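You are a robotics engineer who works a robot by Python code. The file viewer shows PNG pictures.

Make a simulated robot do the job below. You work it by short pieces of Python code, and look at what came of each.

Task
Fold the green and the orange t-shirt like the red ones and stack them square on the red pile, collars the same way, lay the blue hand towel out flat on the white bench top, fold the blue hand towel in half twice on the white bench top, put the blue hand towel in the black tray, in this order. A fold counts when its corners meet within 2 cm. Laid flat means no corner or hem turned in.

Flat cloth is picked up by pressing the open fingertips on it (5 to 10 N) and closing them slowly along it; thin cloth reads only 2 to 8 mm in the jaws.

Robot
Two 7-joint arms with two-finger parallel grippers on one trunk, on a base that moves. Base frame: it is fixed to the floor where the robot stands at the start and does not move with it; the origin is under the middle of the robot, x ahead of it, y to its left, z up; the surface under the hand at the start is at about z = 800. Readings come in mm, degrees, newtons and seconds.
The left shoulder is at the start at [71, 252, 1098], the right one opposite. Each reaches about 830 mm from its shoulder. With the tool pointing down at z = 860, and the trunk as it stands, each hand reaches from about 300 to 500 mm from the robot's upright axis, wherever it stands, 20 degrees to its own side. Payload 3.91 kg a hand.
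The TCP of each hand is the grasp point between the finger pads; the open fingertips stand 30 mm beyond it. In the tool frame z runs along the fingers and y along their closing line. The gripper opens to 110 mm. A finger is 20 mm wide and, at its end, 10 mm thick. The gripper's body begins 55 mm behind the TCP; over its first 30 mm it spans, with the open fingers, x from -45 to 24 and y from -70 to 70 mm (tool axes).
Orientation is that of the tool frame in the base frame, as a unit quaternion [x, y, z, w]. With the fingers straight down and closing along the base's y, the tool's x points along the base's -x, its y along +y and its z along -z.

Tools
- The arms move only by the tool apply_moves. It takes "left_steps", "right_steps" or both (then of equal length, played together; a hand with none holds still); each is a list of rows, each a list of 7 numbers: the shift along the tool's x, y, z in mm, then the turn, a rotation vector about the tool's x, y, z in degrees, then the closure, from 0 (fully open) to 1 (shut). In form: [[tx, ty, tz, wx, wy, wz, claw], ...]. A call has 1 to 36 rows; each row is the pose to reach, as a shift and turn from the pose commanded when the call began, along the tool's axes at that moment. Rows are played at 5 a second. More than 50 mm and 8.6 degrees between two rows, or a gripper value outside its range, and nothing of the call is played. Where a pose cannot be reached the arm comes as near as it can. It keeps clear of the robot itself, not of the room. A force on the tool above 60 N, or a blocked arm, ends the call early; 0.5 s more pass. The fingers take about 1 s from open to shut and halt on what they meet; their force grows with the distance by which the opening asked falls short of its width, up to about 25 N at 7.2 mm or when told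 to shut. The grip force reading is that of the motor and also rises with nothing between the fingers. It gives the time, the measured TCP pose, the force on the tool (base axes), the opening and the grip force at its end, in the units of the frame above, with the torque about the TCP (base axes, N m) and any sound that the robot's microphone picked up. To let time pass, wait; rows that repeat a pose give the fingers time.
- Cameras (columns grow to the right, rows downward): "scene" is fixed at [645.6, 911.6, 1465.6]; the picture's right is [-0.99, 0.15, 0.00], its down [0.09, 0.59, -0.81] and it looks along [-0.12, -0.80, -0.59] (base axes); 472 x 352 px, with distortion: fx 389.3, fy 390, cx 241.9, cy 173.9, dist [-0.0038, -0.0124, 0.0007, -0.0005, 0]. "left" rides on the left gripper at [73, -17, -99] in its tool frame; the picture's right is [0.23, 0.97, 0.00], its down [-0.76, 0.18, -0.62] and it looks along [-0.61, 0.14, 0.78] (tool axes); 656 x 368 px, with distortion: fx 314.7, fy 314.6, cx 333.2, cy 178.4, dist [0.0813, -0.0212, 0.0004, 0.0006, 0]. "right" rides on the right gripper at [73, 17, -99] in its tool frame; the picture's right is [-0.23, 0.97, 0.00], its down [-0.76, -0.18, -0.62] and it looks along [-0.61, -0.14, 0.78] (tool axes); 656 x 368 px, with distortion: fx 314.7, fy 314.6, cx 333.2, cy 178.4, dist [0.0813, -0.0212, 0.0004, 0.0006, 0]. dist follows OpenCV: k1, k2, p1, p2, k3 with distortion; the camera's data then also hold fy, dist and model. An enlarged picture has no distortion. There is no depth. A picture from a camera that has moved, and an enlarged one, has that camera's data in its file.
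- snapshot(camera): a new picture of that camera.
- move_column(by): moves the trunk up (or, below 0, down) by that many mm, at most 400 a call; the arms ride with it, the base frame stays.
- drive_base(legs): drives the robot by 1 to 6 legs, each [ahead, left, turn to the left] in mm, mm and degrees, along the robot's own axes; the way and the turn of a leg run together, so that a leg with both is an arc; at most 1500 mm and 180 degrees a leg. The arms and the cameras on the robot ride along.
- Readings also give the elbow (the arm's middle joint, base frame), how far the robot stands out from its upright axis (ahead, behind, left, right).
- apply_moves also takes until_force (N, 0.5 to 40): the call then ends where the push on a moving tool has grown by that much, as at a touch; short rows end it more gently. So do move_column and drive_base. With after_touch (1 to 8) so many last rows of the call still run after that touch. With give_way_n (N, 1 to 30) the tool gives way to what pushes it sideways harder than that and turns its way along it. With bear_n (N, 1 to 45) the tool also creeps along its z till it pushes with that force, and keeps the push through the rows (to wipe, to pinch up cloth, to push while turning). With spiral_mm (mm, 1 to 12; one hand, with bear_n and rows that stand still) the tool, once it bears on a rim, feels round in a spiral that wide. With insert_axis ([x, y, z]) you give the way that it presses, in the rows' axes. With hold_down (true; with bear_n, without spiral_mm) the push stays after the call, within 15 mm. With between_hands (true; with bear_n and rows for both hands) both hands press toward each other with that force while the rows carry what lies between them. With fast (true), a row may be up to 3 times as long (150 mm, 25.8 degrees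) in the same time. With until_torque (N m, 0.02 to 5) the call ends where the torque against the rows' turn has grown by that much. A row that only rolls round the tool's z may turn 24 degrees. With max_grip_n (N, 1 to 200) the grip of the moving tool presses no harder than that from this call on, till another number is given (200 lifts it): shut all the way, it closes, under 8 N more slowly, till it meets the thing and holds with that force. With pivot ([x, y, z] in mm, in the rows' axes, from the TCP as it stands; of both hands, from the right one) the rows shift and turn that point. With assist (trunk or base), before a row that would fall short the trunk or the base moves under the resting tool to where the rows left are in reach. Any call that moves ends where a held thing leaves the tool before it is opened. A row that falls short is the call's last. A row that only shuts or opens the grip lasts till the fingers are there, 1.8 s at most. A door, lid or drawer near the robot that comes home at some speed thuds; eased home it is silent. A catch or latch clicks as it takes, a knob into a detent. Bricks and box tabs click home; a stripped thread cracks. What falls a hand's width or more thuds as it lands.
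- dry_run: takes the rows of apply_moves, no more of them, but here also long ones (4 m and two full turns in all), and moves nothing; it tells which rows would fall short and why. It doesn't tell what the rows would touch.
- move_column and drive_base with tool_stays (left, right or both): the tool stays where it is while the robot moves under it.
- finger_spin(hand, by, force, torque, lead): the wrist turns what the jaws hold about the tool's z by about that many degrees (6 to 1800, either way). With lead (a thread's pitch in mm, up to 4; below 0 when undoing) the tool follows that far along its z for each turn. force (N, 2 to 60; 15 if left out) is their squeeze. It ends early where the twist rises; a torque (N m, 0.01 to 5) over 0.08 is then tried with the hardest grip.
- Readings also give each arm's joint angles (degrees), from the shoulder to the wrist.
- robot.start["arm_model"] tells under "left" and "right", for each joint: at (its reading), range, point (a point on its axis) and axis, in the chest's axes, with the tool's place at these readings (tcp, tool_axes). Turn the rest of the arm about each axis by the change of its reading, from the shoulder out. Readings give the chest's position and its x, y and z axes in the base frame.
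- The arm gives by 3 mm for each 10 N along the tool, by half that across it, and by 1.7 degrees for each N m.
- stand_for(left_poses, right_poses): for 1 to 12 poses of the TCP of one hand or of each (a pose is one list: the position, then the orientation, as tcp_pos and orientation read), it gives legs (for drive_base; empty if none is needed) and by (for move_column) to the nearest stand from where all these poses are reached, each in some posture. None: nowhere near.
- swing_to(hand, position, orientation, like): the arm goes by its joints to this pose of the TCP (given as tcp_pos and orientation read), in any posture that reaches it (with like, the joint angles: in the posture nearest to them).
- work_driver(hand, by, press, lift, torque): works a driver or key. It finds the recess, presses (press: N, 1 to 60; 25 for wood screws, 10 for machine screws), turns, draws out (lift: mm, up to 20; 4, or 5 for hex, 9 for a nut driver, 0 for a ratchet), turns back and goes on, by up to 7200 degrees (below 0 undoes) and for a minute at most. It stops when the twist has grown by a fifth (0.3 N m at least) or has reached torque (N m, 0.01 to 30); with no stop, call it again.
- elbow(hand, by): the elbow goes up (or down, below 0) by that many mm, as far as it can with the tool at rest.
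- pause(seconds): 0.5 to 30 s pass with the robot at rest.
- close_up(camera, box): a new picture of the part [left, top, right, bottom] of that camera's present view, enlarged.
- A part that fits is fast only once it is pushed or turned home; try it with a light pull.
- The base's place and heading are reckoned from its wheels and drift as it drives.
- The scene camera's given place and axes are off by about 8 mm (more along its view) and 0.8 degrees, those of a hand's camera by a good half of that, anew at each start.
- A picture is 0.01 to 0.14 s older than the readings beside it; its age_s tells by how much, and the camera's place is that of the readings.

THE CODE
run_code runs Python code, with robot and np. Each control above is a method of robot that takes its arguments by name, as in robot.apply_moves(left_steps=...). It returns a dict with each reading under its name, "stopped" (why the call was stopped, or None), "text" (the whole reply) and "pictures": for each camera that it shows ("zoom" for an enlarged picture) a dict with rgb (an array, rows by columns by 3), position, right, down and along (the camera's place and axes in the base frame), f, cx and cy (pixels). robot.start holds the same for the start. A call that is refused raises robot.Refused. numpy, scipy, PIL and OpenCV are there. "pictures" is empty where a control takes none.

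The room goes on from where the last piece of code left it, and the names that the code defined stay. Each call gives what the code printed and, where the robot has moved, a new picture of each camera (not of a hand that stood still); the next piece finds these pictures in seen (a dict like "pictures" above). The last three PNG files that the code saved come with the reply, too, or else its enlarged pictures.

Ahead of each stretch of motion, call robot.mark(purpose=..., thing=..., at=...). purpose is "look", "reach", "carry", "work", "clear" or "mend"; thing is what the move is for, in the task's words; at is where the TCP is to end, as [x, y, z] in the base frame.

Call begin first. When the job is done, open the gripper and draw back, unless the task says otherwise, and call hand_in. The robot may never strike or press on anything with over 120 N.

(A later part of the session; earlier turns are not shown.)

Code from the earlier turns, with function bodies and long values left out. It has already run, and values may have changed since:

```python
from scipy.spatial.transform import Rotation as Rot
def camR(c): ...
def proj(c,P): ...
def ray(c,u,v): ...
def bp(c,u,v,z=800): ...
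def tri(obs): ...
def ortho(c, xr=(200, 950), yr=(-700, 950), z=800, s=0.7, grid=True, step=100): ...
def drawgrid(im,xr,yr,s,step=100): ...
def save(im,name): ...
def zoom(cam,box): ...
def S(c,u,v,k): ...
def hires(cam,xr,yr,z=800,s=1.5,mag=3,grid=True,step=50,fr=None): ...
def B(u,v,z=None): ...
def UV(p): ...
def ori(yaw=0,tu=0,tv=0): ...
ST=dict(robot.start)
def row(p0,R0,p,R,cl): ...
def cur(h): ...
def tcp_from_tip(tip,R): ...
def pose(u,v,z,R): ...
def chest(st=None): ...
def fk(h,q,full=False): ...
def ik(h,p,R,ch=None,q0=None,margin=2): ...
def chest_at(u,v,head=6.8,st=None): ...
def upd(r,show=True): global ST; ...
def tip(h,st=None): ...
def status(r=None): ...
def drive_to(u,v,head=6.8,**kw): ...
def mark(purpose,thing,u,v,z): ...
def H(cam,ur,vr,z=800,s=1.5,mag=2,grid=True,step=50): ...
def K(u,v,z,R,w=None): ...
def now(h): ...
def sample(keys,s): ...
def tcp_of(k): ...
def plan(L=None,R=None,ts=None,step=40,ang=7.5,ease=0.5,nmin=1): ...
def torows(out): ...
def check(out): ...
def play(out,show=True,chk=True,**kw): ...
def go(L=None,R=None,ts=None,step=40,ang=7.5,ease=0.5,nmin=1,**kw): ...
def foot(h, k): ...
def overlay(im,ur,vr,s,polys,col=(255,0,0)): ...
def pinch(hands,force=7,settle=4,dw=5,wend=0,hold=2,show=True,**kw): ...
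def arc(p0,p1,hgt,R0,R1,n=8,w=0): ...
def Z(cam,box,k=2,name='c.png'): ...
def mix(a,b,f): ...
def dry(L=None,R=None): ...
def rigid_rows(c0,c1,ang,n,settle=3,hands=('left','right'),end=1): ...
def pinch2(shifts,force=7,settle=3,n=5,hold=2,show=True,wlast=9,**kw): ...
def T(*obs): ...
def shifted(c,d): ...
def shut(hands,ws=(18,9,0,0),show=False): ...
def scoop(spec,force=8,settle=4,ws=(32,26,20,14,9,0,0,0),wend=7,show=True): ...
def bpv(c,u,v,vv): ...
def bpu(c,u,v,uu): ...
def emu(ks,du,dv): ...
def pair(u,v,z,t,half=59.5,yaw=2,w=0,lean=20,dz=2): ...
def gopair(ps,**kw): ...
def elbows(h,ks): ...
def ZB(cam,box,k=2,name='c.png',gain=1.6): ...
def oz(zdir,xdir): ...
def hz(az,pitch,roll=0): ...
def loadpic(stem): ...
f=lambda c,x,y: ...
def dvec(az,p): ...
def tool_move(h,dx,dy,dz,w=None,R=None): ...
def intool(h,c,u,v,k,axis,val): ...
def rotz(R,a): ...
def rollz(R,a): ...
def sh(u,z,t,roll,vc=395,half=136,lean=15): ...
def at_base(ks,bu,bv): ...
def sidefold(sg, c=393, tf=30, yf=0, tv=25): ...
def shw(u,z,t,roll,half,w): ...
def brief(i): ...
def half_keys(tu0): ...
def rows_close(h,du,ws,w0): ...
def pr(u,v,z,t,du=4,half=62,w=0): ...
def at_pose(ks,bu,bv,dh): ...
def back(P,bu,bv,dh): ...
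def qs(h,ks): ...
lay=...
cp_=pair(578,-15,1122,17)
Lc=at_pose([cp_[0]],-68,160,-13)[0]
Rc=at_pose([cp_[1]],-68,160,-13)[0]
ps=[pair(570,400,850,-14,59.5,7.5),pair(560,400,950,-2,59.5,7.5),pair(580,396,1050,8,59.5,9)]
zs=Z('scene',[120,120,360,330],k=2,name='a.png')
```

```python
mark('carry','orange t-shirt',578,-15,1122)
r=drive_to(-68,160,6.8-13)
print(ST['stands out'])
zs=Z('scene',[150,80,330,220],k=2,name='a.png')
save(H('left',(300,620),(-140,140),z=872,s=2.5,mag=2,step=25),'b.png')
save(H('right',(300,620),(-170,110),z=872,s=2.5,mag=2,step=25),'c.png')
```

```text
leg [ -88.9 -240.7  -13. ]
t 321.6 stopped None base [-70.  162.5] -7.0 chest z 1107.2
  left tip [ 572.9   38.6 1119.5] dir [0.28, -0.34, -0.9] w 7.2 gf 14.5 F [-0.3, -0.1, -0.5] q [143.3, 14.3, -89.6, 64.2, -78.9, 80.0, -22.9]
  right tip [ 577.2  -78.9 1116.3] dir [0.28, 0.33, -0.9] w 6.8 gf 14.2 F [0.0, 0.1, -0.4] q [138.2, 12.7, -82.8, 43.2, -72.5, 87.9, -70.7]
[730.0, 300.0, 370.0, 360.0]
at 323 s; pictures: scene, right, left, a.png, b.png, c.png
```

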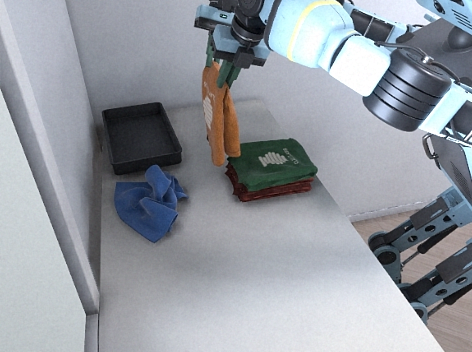

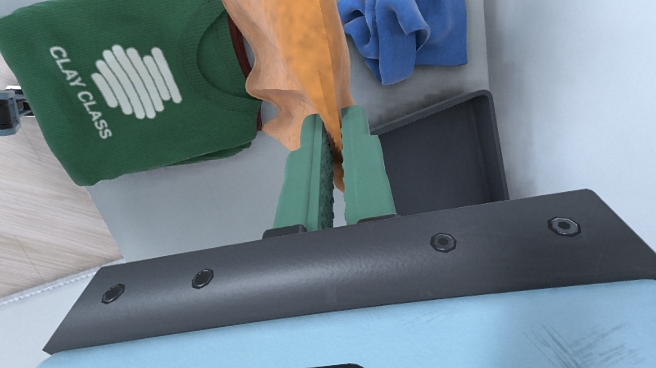

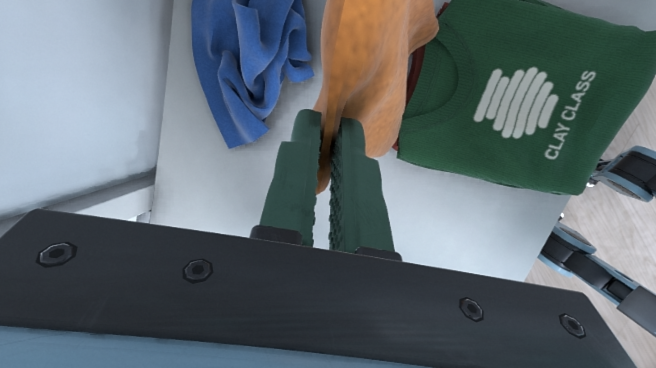

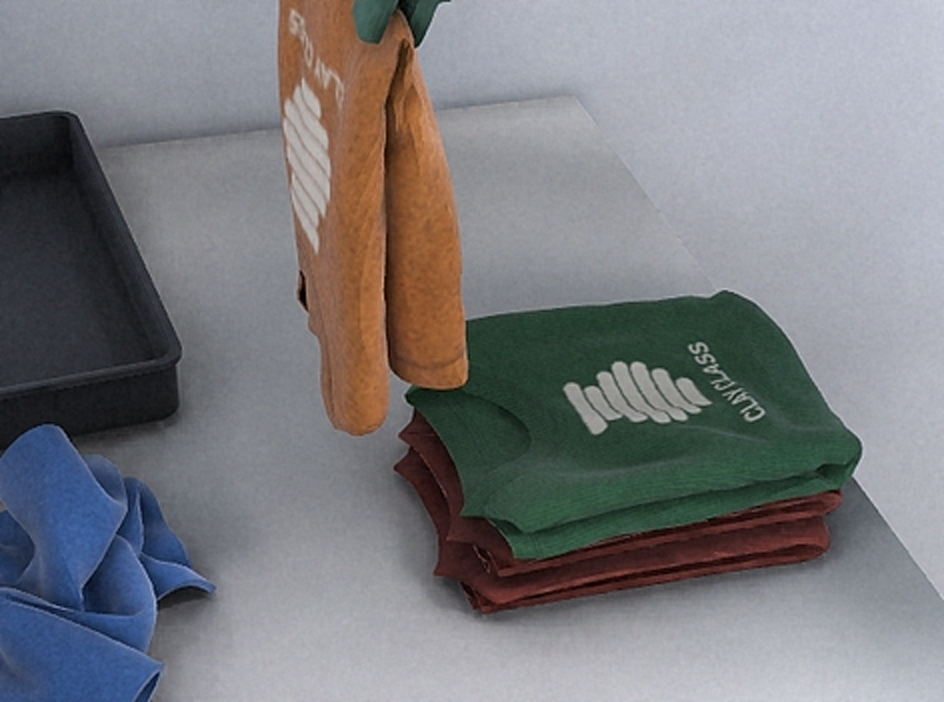

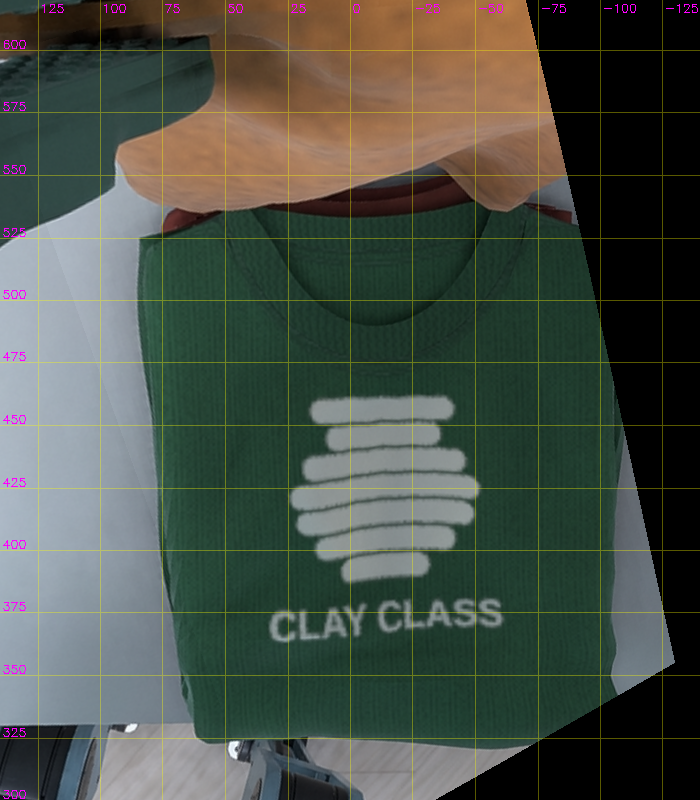

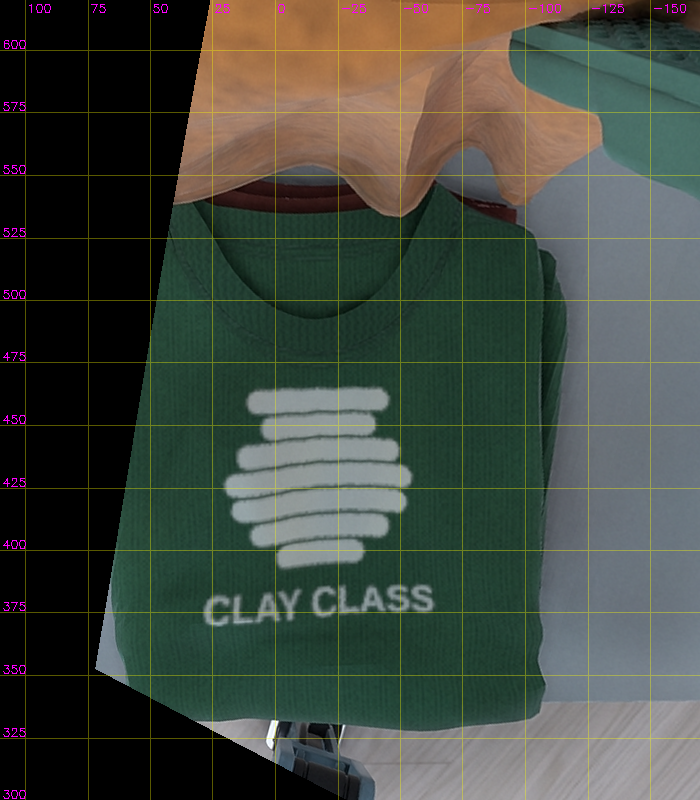

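```python
cl=robot.snapshot(camera='left')['pictures']['left']; cr=robot.snapshot(camera='right')['pictures']['right']
def pj(c,u,v,z): 
    q=proj(c,np.array([B(u,v,z)]))[0]; return (c,q[0],q[1])
# same features in the three views
feats={'top bar left end':((456,16),(459,11),(600,432)),'bottom bar left':((390,3),(396,-1),(706,405)),'C of CLAY':((368,31),(375,27),(757,420)),'last S':((375,-60),(380,-63),(692,346))}
for n,(a,b,s) in feats.items():
    P,e=tri([pj(cl,*a,872),pj(cr,*b,872)]); P2,e2=tri([pj(cl,*a,872),pj(cr,*b,872),S(zs,*s,2)])
    print(n,UV(P).round(),UV(P2).round(),e2)
```

```text
top bar left end [450.  16. 842.] [457.  14. 860.] [4.1, 1.2, 4.3]
bottom bar left [384.   2. 851.] [390.   1. 858.] [5.6, 0.6, 5.2]
C of CLAY [363.  32. 853.] [371.  30. 864.] [6.4, 1.0, 6.0]
last S [369. -63. 854.] [373. -63. 855.] [5.6, 0.8, 6.4]
at 323 s; pictures: none, as the robot has not moved
```

```python
mark('carry','orange t-shirt',341,-19,886)
ps=[pair(590,-12,1085,18),pair(566,-12,1056,19),pair(490,-14,1000,24),pair(455,-15.5,972,27)]
r=gopair(ps,step=22,ang=6,ease=0.6)
print(ST['stands out'])
zs=Z('scene',[170,90,340,220],k=2,name='a.png')
save(H('left',(300,620),(-140,140),z=875,s=2.5,mag=2,step=25),'b.png')
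save(H('right',(300,620),(-170,110),z=875,s=2.5,mag=2,step=25),'c.png')
```

```text
t 326.1 stopped None base [-70.3 162.3] -7.0 chest z 1108.2
  left tip [451.7  43.4 974.5] dir [0.44, -0.33, -0.83] w 7.2 gf 14.8 F [0.2, -0.1, -0.2] q [138.7, 23.7, -100.1, 112.1, -106.9, 68.1, 20.1]
  right tip [456.8 -75.1 972. ] dir [0.44, 0.33, -0.83] w 6.8 gf 13.4 F [-0.3, -0.1, -0.3] q [126.7, 43.9, -88.7, 107.6, -92.0, 61.7, -40.1]
  > left joints allow a turn about the tool's z of: [200.0, -180.0]
  > right joints allow a turn about the tool's z of: [210.0, -130.0]
[600.0, 300.0, 420.0, 520.0]
at 326 s; pictures: scene, right, left, a.png, b.png, c.png
```

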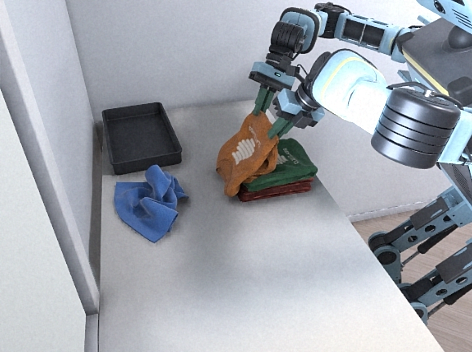

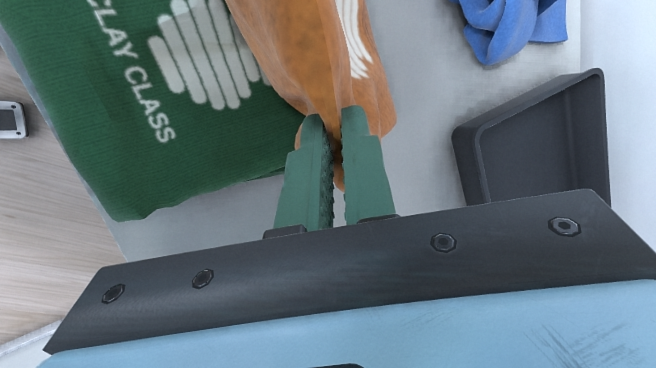

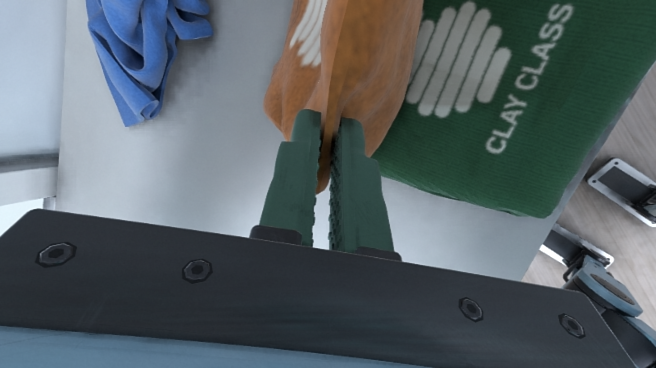

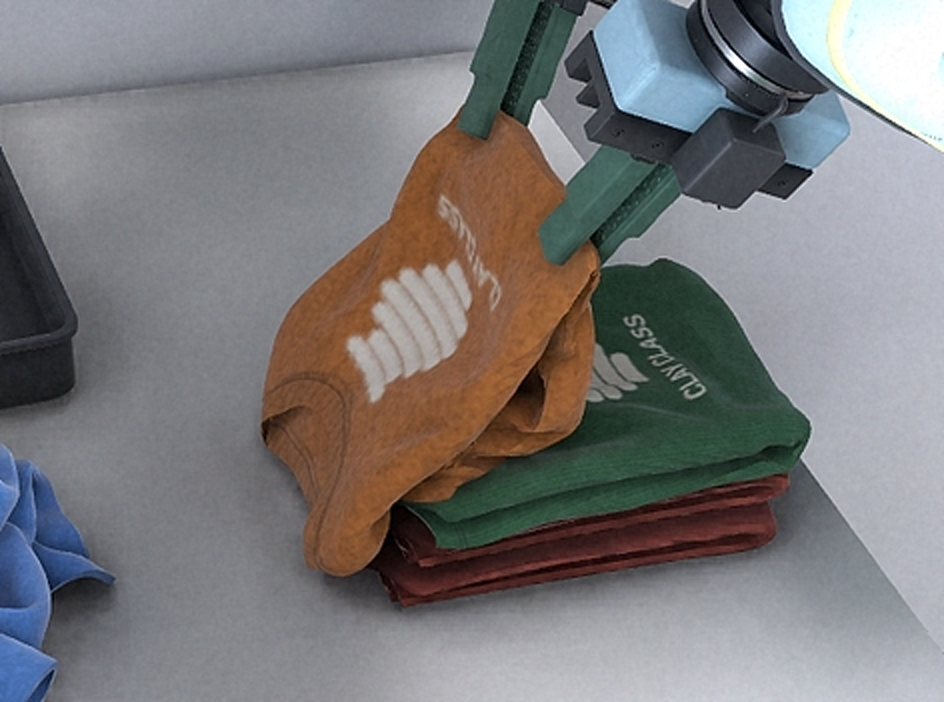

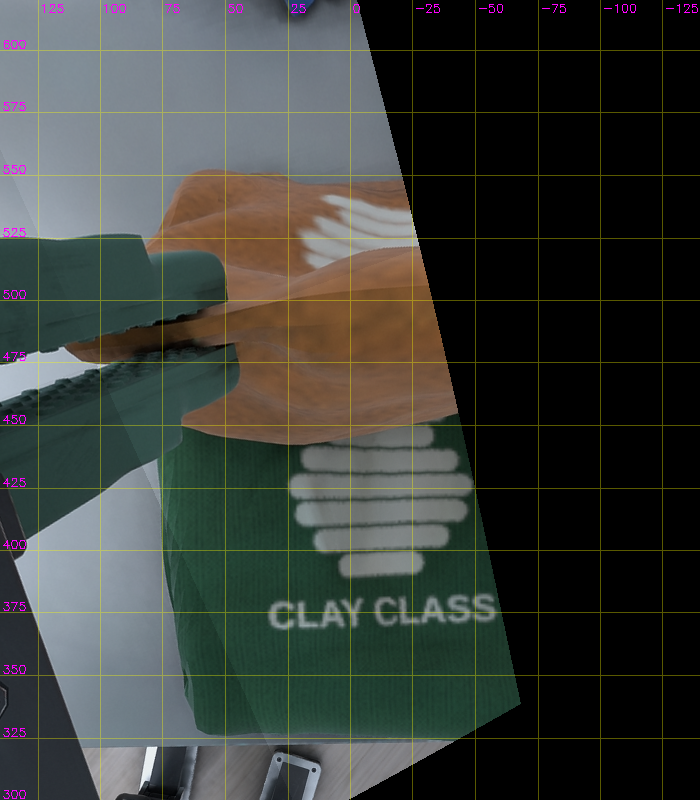

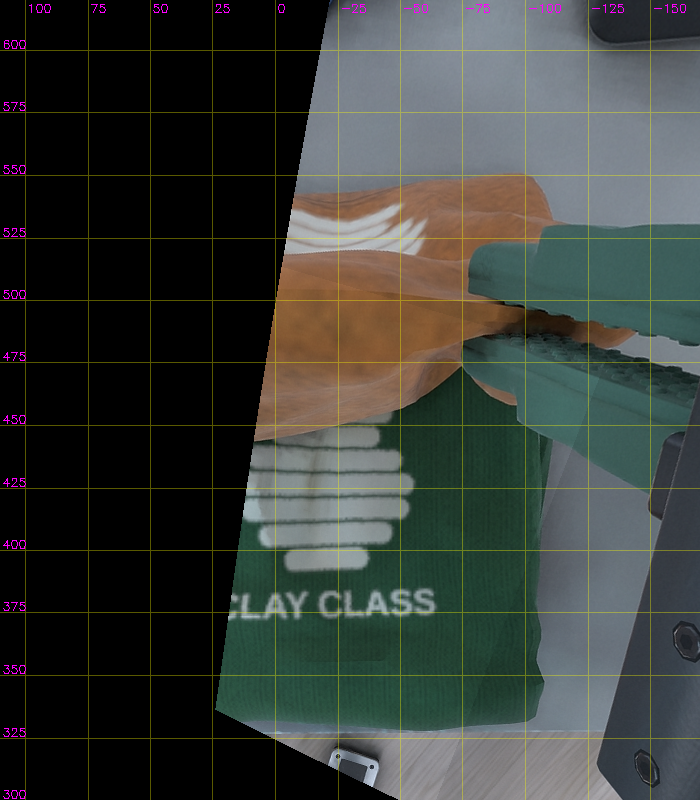

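```python
ps=[pair(415,-17,958,30),pair(378,-18.5,935,32)]
r=gopair(ps,step=14,ang=6,ease=0.6)
print(ST['stands out'])
zs=Z('scene',[190,100,340,215],k=2,name='a.png')
save(H('left',(300,620),(-140,140),z=880,s=2.5,mag=2,step=25),'b.png')
save(H('right',(300,620),(-170,110),z=880,s=2.5,mag=2,step=25),'c.png')
```

```text
t 328.5 stopped None base [-70.3 162.3] -7.0 chest z 1108.1
  left tip [376.5  41.1 936.5] dir [0.52, -0.32, -0.79] w 7.2 gf 14.2 F [0.2, 0.0, -0.1] q [137.8, 17.5, -103.5, 126.1, -119.9, 75.5, 41.8]
  right tip [379.5 -78.5 935.2] dir [0.52, 0.33, -0.79] w 6.8 gf 13.3 F [-0.2, -0.1, -0.5] q [123.0, 55.7, -91.4, 129.0, -107.8, 56.7, -26.3]
  > left joints allow a turn about the tool's z of: [230.0, -160.0]
  > right joints allow a turn about the tool's z of: [200.0, -150.0]
[510.0, 300.0, 390.0, 570.0]
at 328 s; pictures: scene, right, left, a.png, b.png, c.png
```

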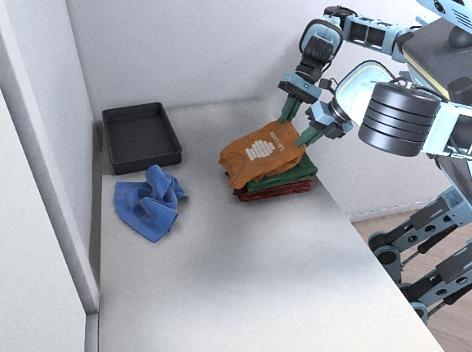

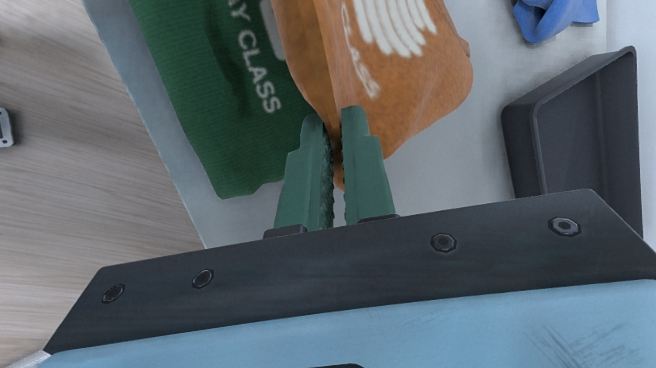

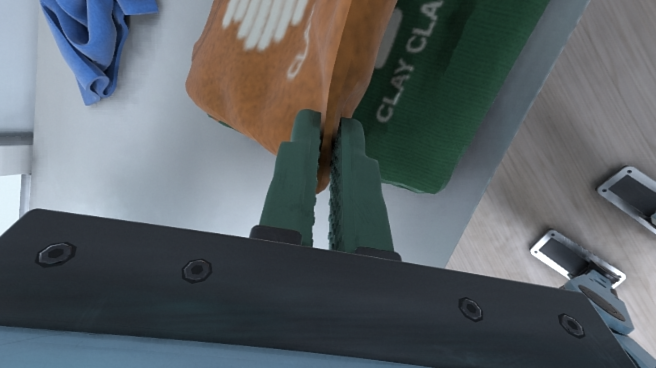

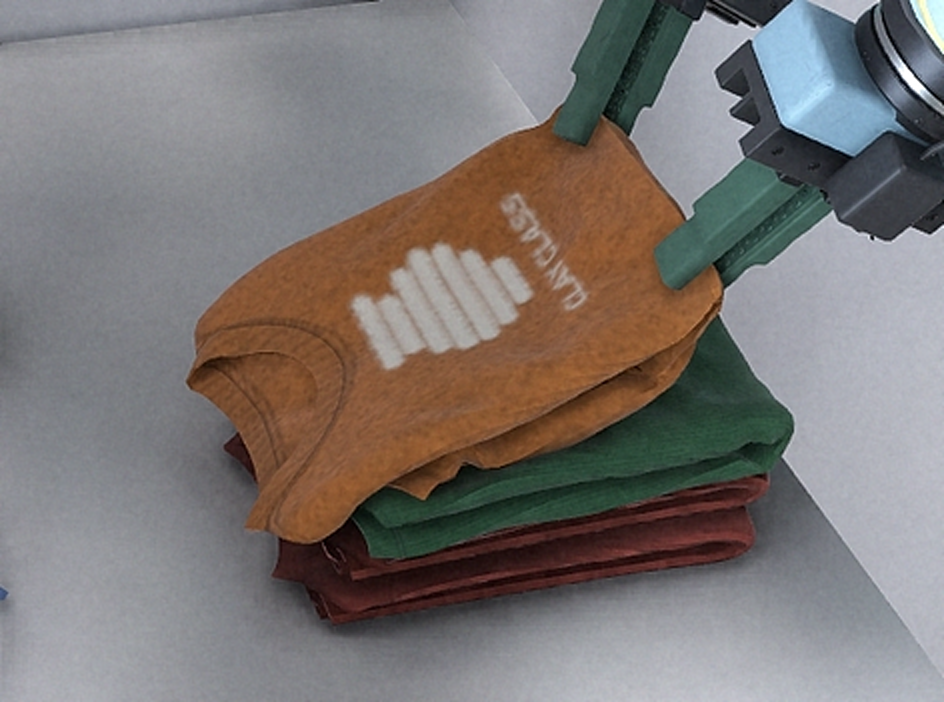

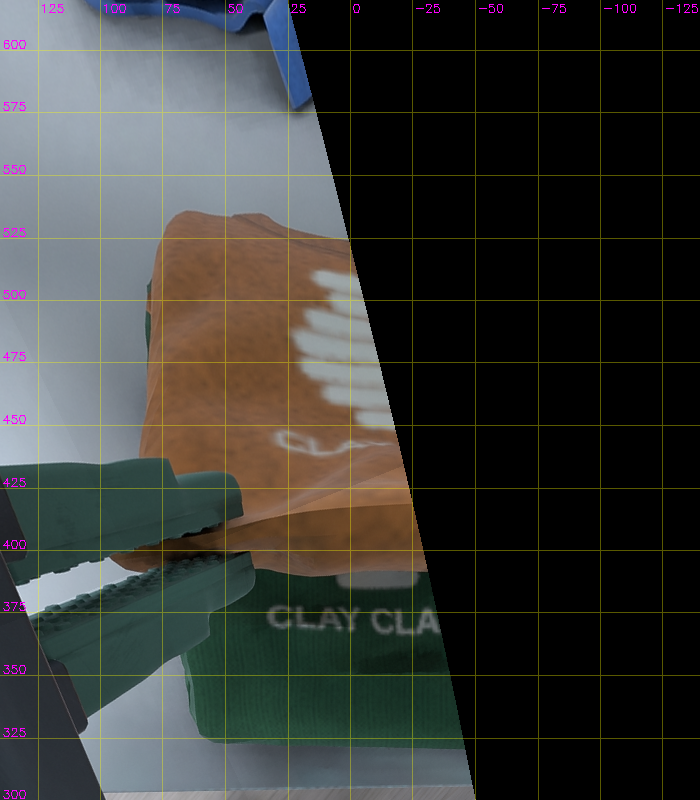

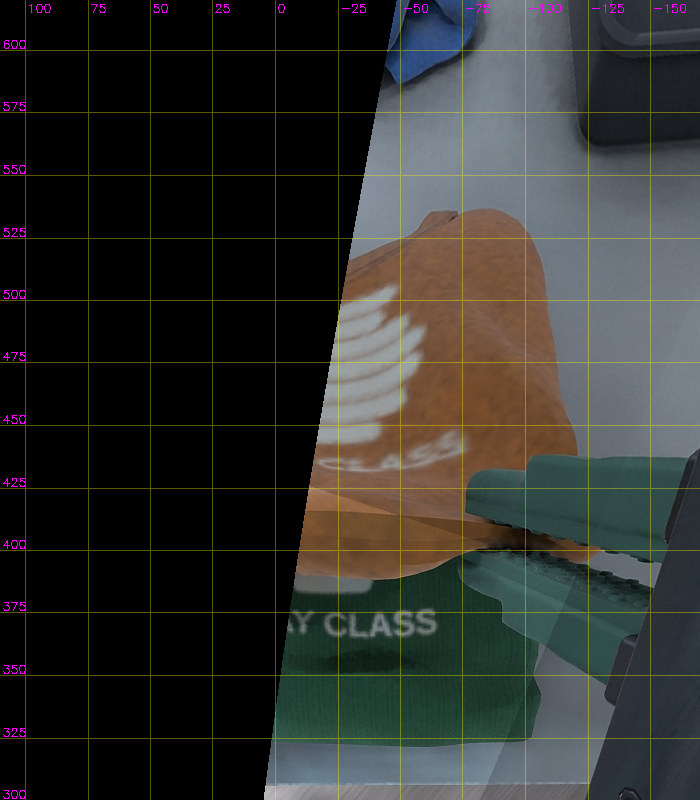

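```python
z2=Z('scene',[220,155,300,205],k=2,name='a.png')
for n,px,z in (('hem corner',(425,497),862),('hem 2',(385,487),862),('green shoulder',(378,527),858),('green hem',(372,557),845),('orange collar L',(247,528),862),('orange collar R',(188,382),870),('red collar',(275,576),815)):
    print(n,UV(bp(*S(zs,*px,2),z)).round())
```

```text
hem corner [503.  77. 862.]
hem 2 [518.  66. 862.]
green shoulder [526.  86. 858.]
green hem [530.  89. 845.]
orange collar L [580.  77. 862.]
orange collar R [583. -21. 870.]
red collar [563.  55. 815.]
at 328 s; pictures: a.png
```

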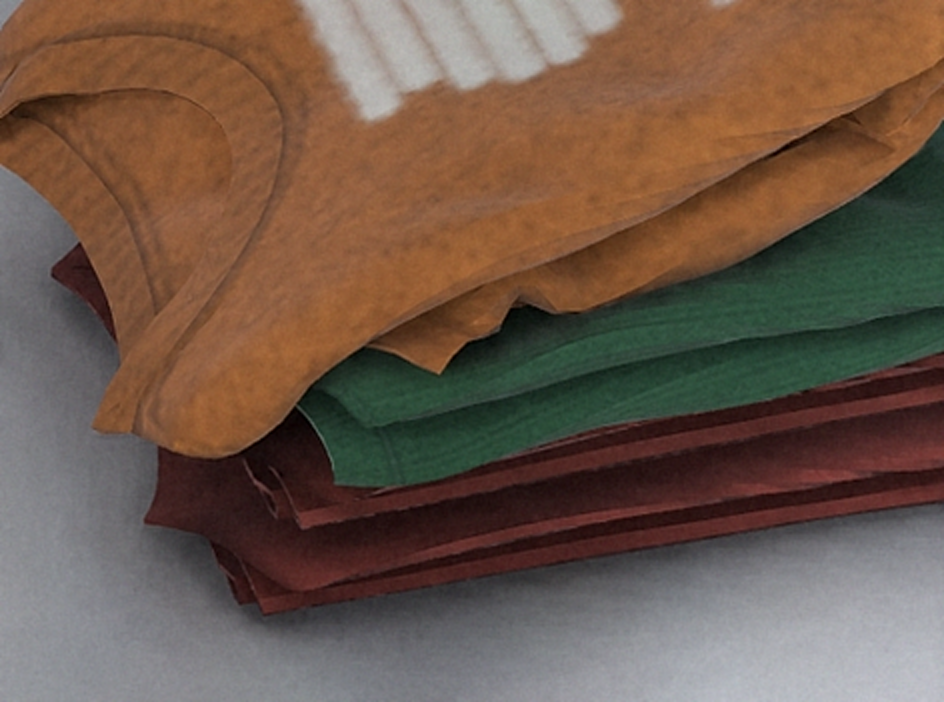

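```python
mark('mend','orange t-shirt',610,-12,1032)
ps=[pair(440,-16,1002,27),pair(505,-14,1075,21),pair(560,-12,1092,20),pair(603,-11,1075,23),pair(610,-11,1034,24)]
r=gopair(ps,step=28,ang=6,ease=0.6)
zs=Z('scene',[170,90,340,220],k=2,name='a.png')
save(H('left',(400,700),(-140,140),z=860,s=2.5,mag=2,step=25),'b.png')
save(H('right',(400,700),(-170,110),z=860,s=2.5,mag=2,step=25),'c.png')
```

```text
t 332.8 stopped None base [-70.3 162.3] -7.0 chest z 1106.5
  left tip [ 608.1   48.6 1035.3] dir [0.4, -0.33, -0.86] w 7.2 gf 14.2 F [-0.2, -0.2, -0.1] q [137.0, 19.0, -95.2, 73.4, -90.0, 67.6, -17.3]
  right tip [ 612.4  -70.9 1033.2] dir [0.4, 0.33, -0.85] w 6.8 gf 13.5 F [-0.2, 0.2, -0.2] q [129.4, 15.9, -83.7, 52.7, -79.6, 72.4, -68.6]
  > left joints allow a turn about the tool's z of: [150.0, -190.0]
  > right joints allow a turn about the tool's z of: [240.0, -100.0]
at 334 s; pictures: scene, right, left, a.png, b.png, c.png
```

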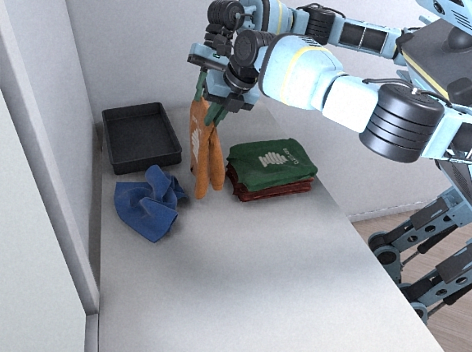

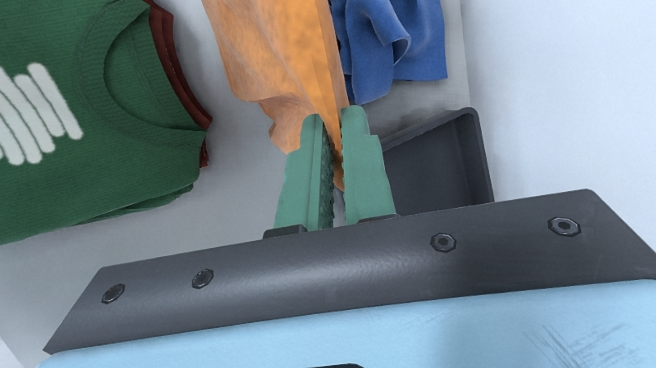

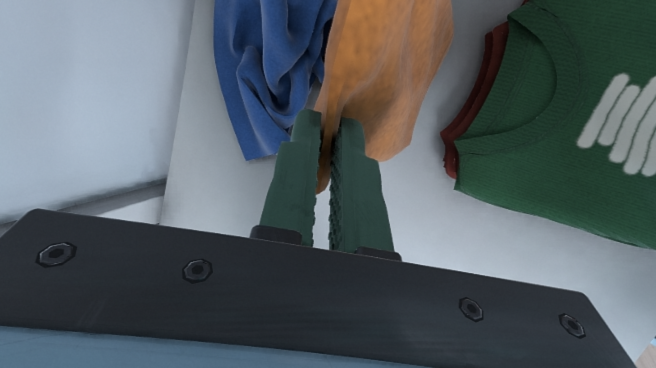

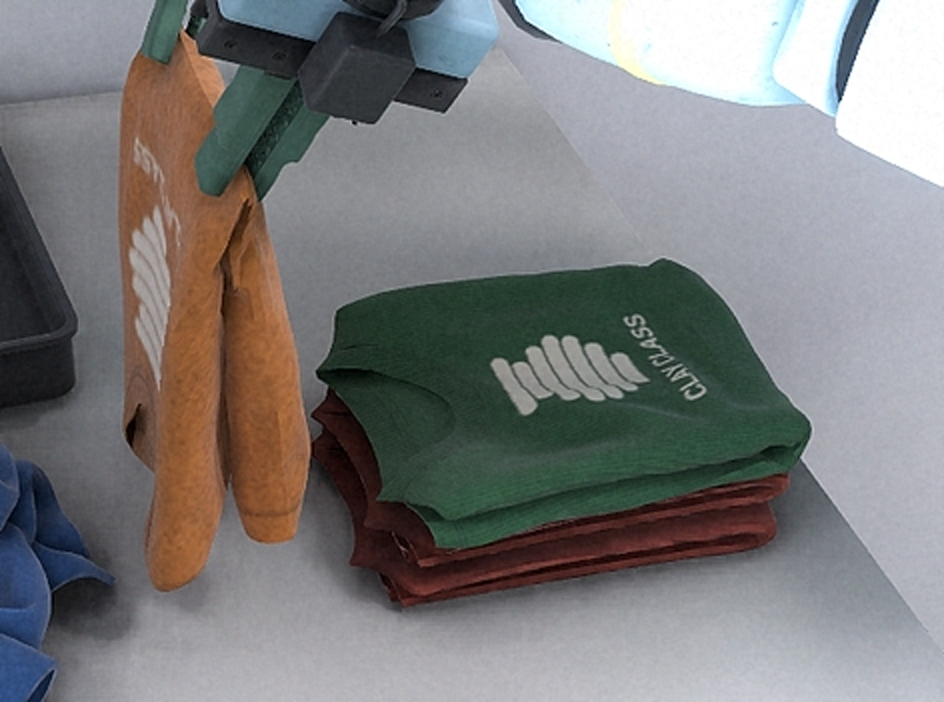

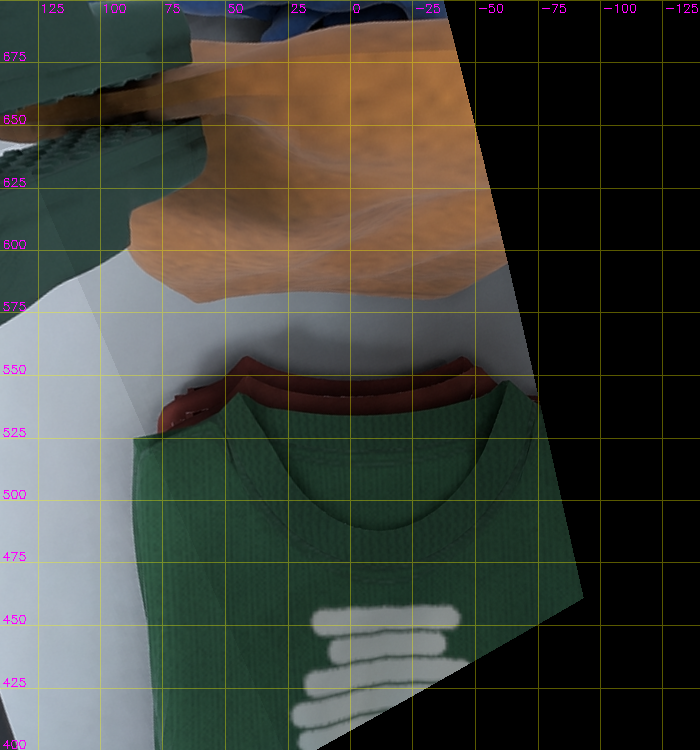

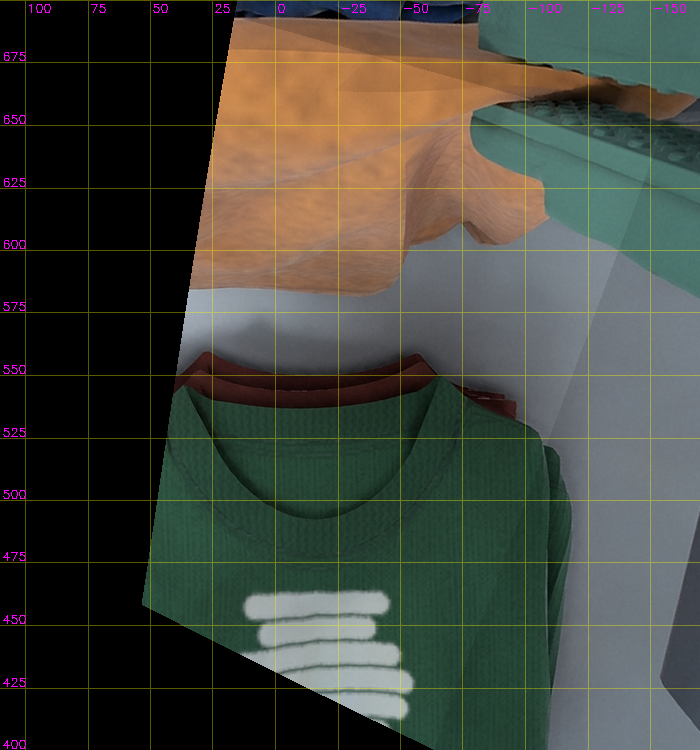

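```python
z2=Z('scene',[180,150,250,210],k=2,name='a.png')
for n,px in (('hem',(293,541)),('hem b',(248,538)),('shoulder',(168,590)),('collar R tip',(128,445))):
    print(n,[bpv(*S(zs,*px,2),v).round() for v in ((60,70,80,90) if n!='collar R tip' else (-60,-50,-40))] )
zl=Z('left',[320,20,470,180],k=1.6,name='b.png')
zr=Z('right',[200,20,350,180],k=1.6,name='c.png')
```

```text
hem [array([593.,  60., 839.]), array([595.,  70., 848.]), array([597.,  80., 856.]), array([599.,  90., 864.])]
hem b [array([614.,  60., 846.]), array([616.,  70., 854.]), array([618.,  80., 862.]), array([620.,  90., 870.])]
shoulder [array([654.,  60., 823.]), array([655.,  70., 831.]), array([657.,  80., 839.]), array([658.,  90., 848.])]
collar R tip [array([654., -60., 823.]), array([655., -50., 831.]), array([656., -40., 838.])]
at 334 s; pictures: a.png, b.png, c.png
```

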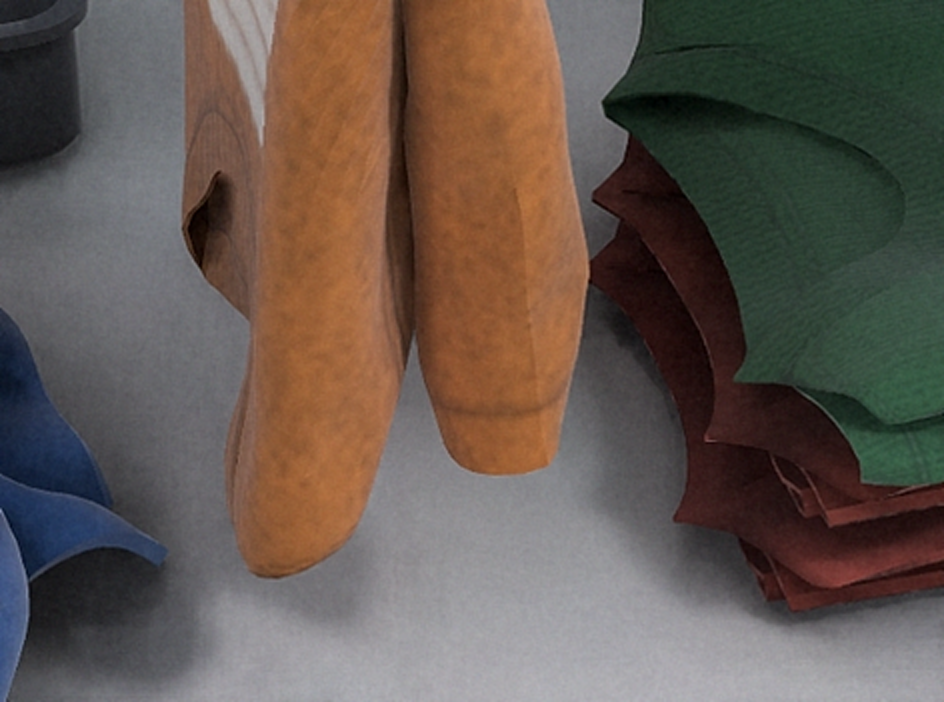

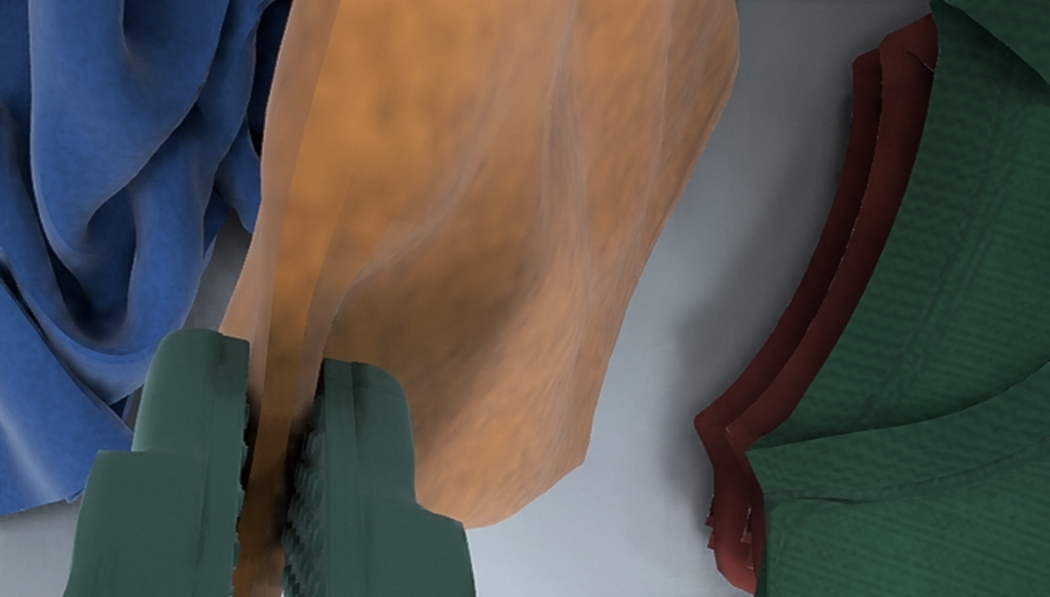

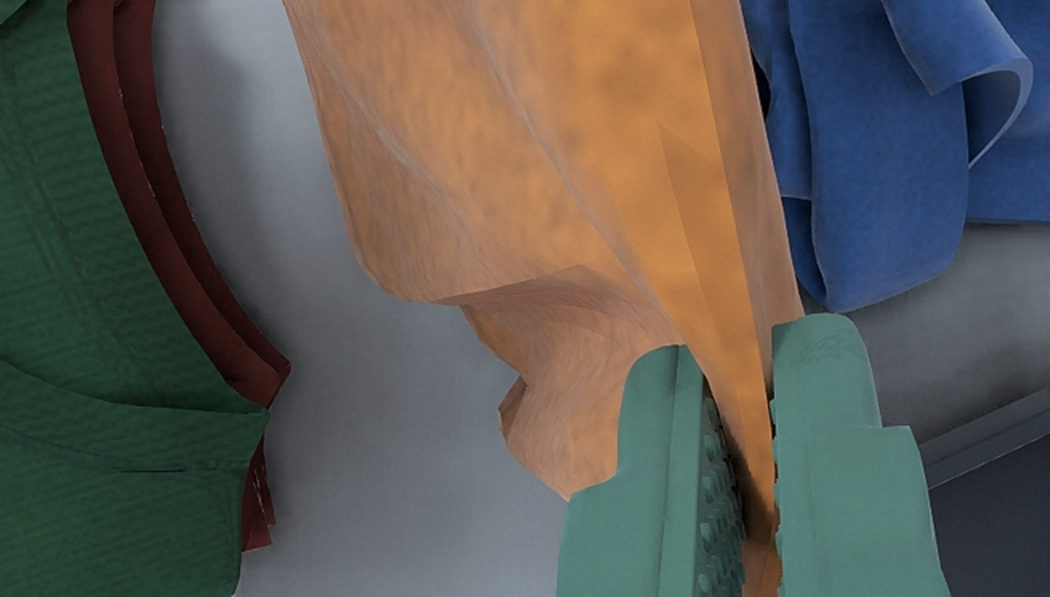

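```python
mark('mend','orange t-shirt',385,270,1105)
bu,bv=UV(ST['robot x, y, heading'][:2]); dh=ST['robot x, y, heading'][2]-6.8
def rel_pair(d,lat,z,t,w=0,half=59.5):
    a=np.radians(dh); c=np.array([bu+d*np.cos(a)-lat*np.sin(a),bv+d*np.sin(a)+lat*np.cos(a)])
    Rz=Rot.from_euler('z',dh,degrees=True); p=pair(0,0,z,t,half,0,w)
    return tuple((Rz.apply(k[0])+[c[0],c[1],0],Rz*k[1],k[2]) for k in p)
ps=[pair(598,-8,1100,20),pair(520,10,1115,14,59.5,-4),rel_pair(420,0,1108,8)]
r=gopair(ps,step=30,ang=6,ease=0.8,show=False)
if r: r=drive_to(-35,270,6.8)
zs=Z('scene',[200,80,440,300],k=2,name='a.png')
```

```text
leg [ 22.1 111.5  13.8]
t 340.1 stopped None base [-38.3 272.9] 6.7 chest z 1107.0
  left tip [ 384.3  333.3 1110.9] dir [0.14, -0.34, -0.93] w 7.2 gf 13.8 F [0.0, 0.0, -0.2] q [147.0, 36.2, -81.3, 112.8, -64.6, 82.2, -8.5]
  right tip [ 383.8  213.8 1109.2] dir [0.13, 0.34, -0.93] w 6.8 gf 13.4 F [-0.3, 0.1, -0.5] q [146.1, 35.8, -80.4, 112.8, -65.0, 82.7, -7.8]
at 340 s; pictures: scene, right, left, a.png
```

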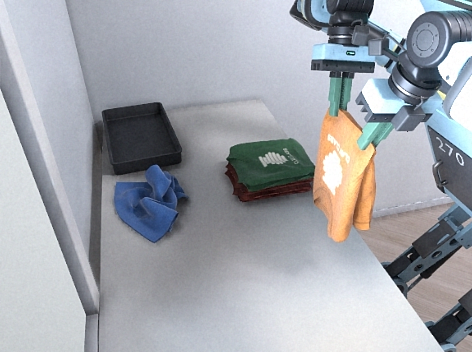

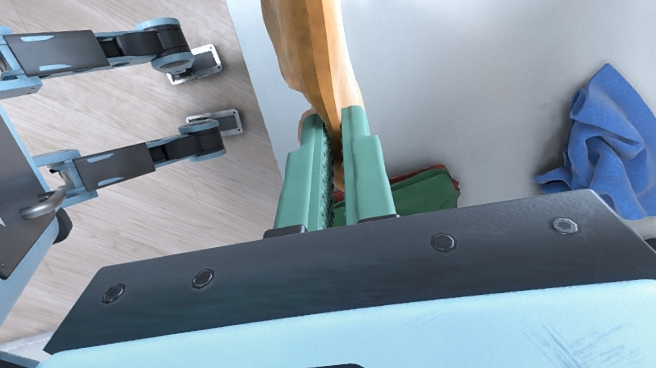

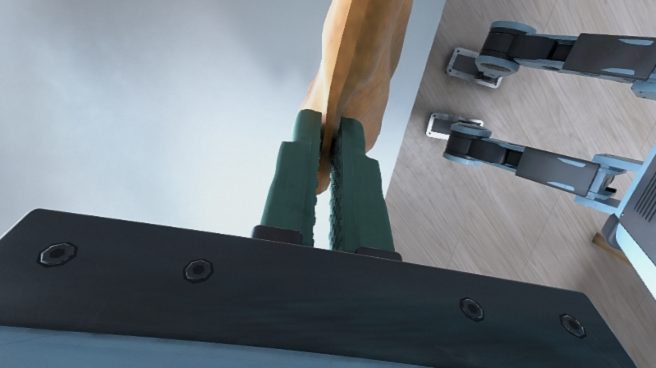

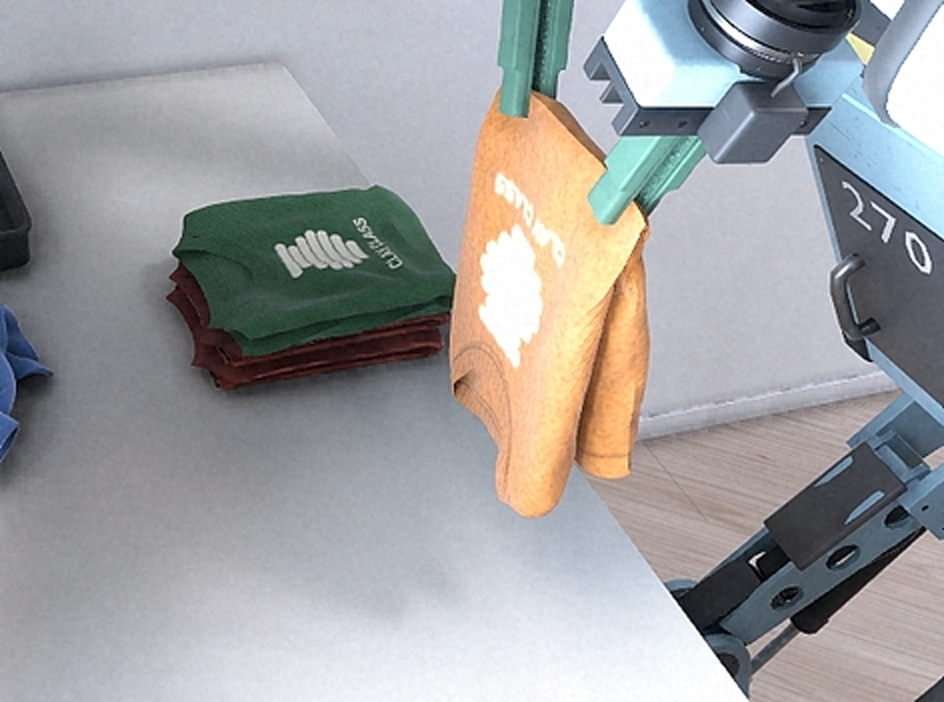

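```python
for n,px,vs in (('hem',(628,476),(345,355,365)),('hem b',(585,470),(355,365)),('shoulder',(532,517),(350,360)),('collar L',(497,495),(325,335)),('collar R',(455,395),(220,230))):
    print(n,[bpv(*S(zs,*px,2),v).round() for v in vs])
```

```text
hem [array([349., 345., 907.]), array([357., 355., 918.]), array([365., 365., 930.])]
hem b [array([389., 355., 932.]), array([397., 365., 943.])]
shoulder [array([416., 350., 893.]), array([423., 360., 905.])]
collar L [array([428., 325., 891.]), array([435., 335., 903.])]
collar R [array([410., 220., 885.]), array([416., 230., 894.])]
at 340 s; pictures: none, as the robot has not moved
```

```python
mark('mend','orange t-shirt',470,272,865)
P=lambda u,z,t,w=0,yaw=0,v=272: pair(u,v,z,t,59.5,yaw,w)
ps=[P(350,1065,-4),P(334,1025,-12),P(340,1004,-12),P(374,997,-12),P(392,979,-11),P(428,935,-8),P(458,895,-4),P(472,866,0)]
r=gopair(ps,step=13,ang=5,ease=0.4)
zs=Z('scene',[255,190,405,305],k=2,name='a.png')
save(H('left',(290,560),(200,400),z=810,s=3,mag=2,step=25),'b.png')
save(H('right',(290,560),(140,340),z=810,s=3,mag=2,step=25),'c.png')
```

```text
t 348.4 stopped None base [-38.2 273.1] 6.7 chest z 1107.3
  left tip [471.6 331.1 867.3] dir [-0.01, -0.34, -0.94] w 7.2 gf 13.9 F [0.3, 0.0, 0.3] q [121.3, 32.5, -95.7, 100.8, -81.6, 66.7, -24.0]
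  right tip [471.4 213.  865.9] dir [-0.0, 0.34, -0.94] w 6.4 gf 12.5 F [-0.1, 0.0, -0.2] q [119.9, 33.0, -94.2, 101.2, -82.9, 67.4, -23.7]
  > left joints allow a turn about the tool's z of: [140.0, -200.0]
  > right joints allow a turn about the tool's z of: [200.0, -140.0]
at 349 s; pictures: scene, right, left, a.png, b.png, c.png
```

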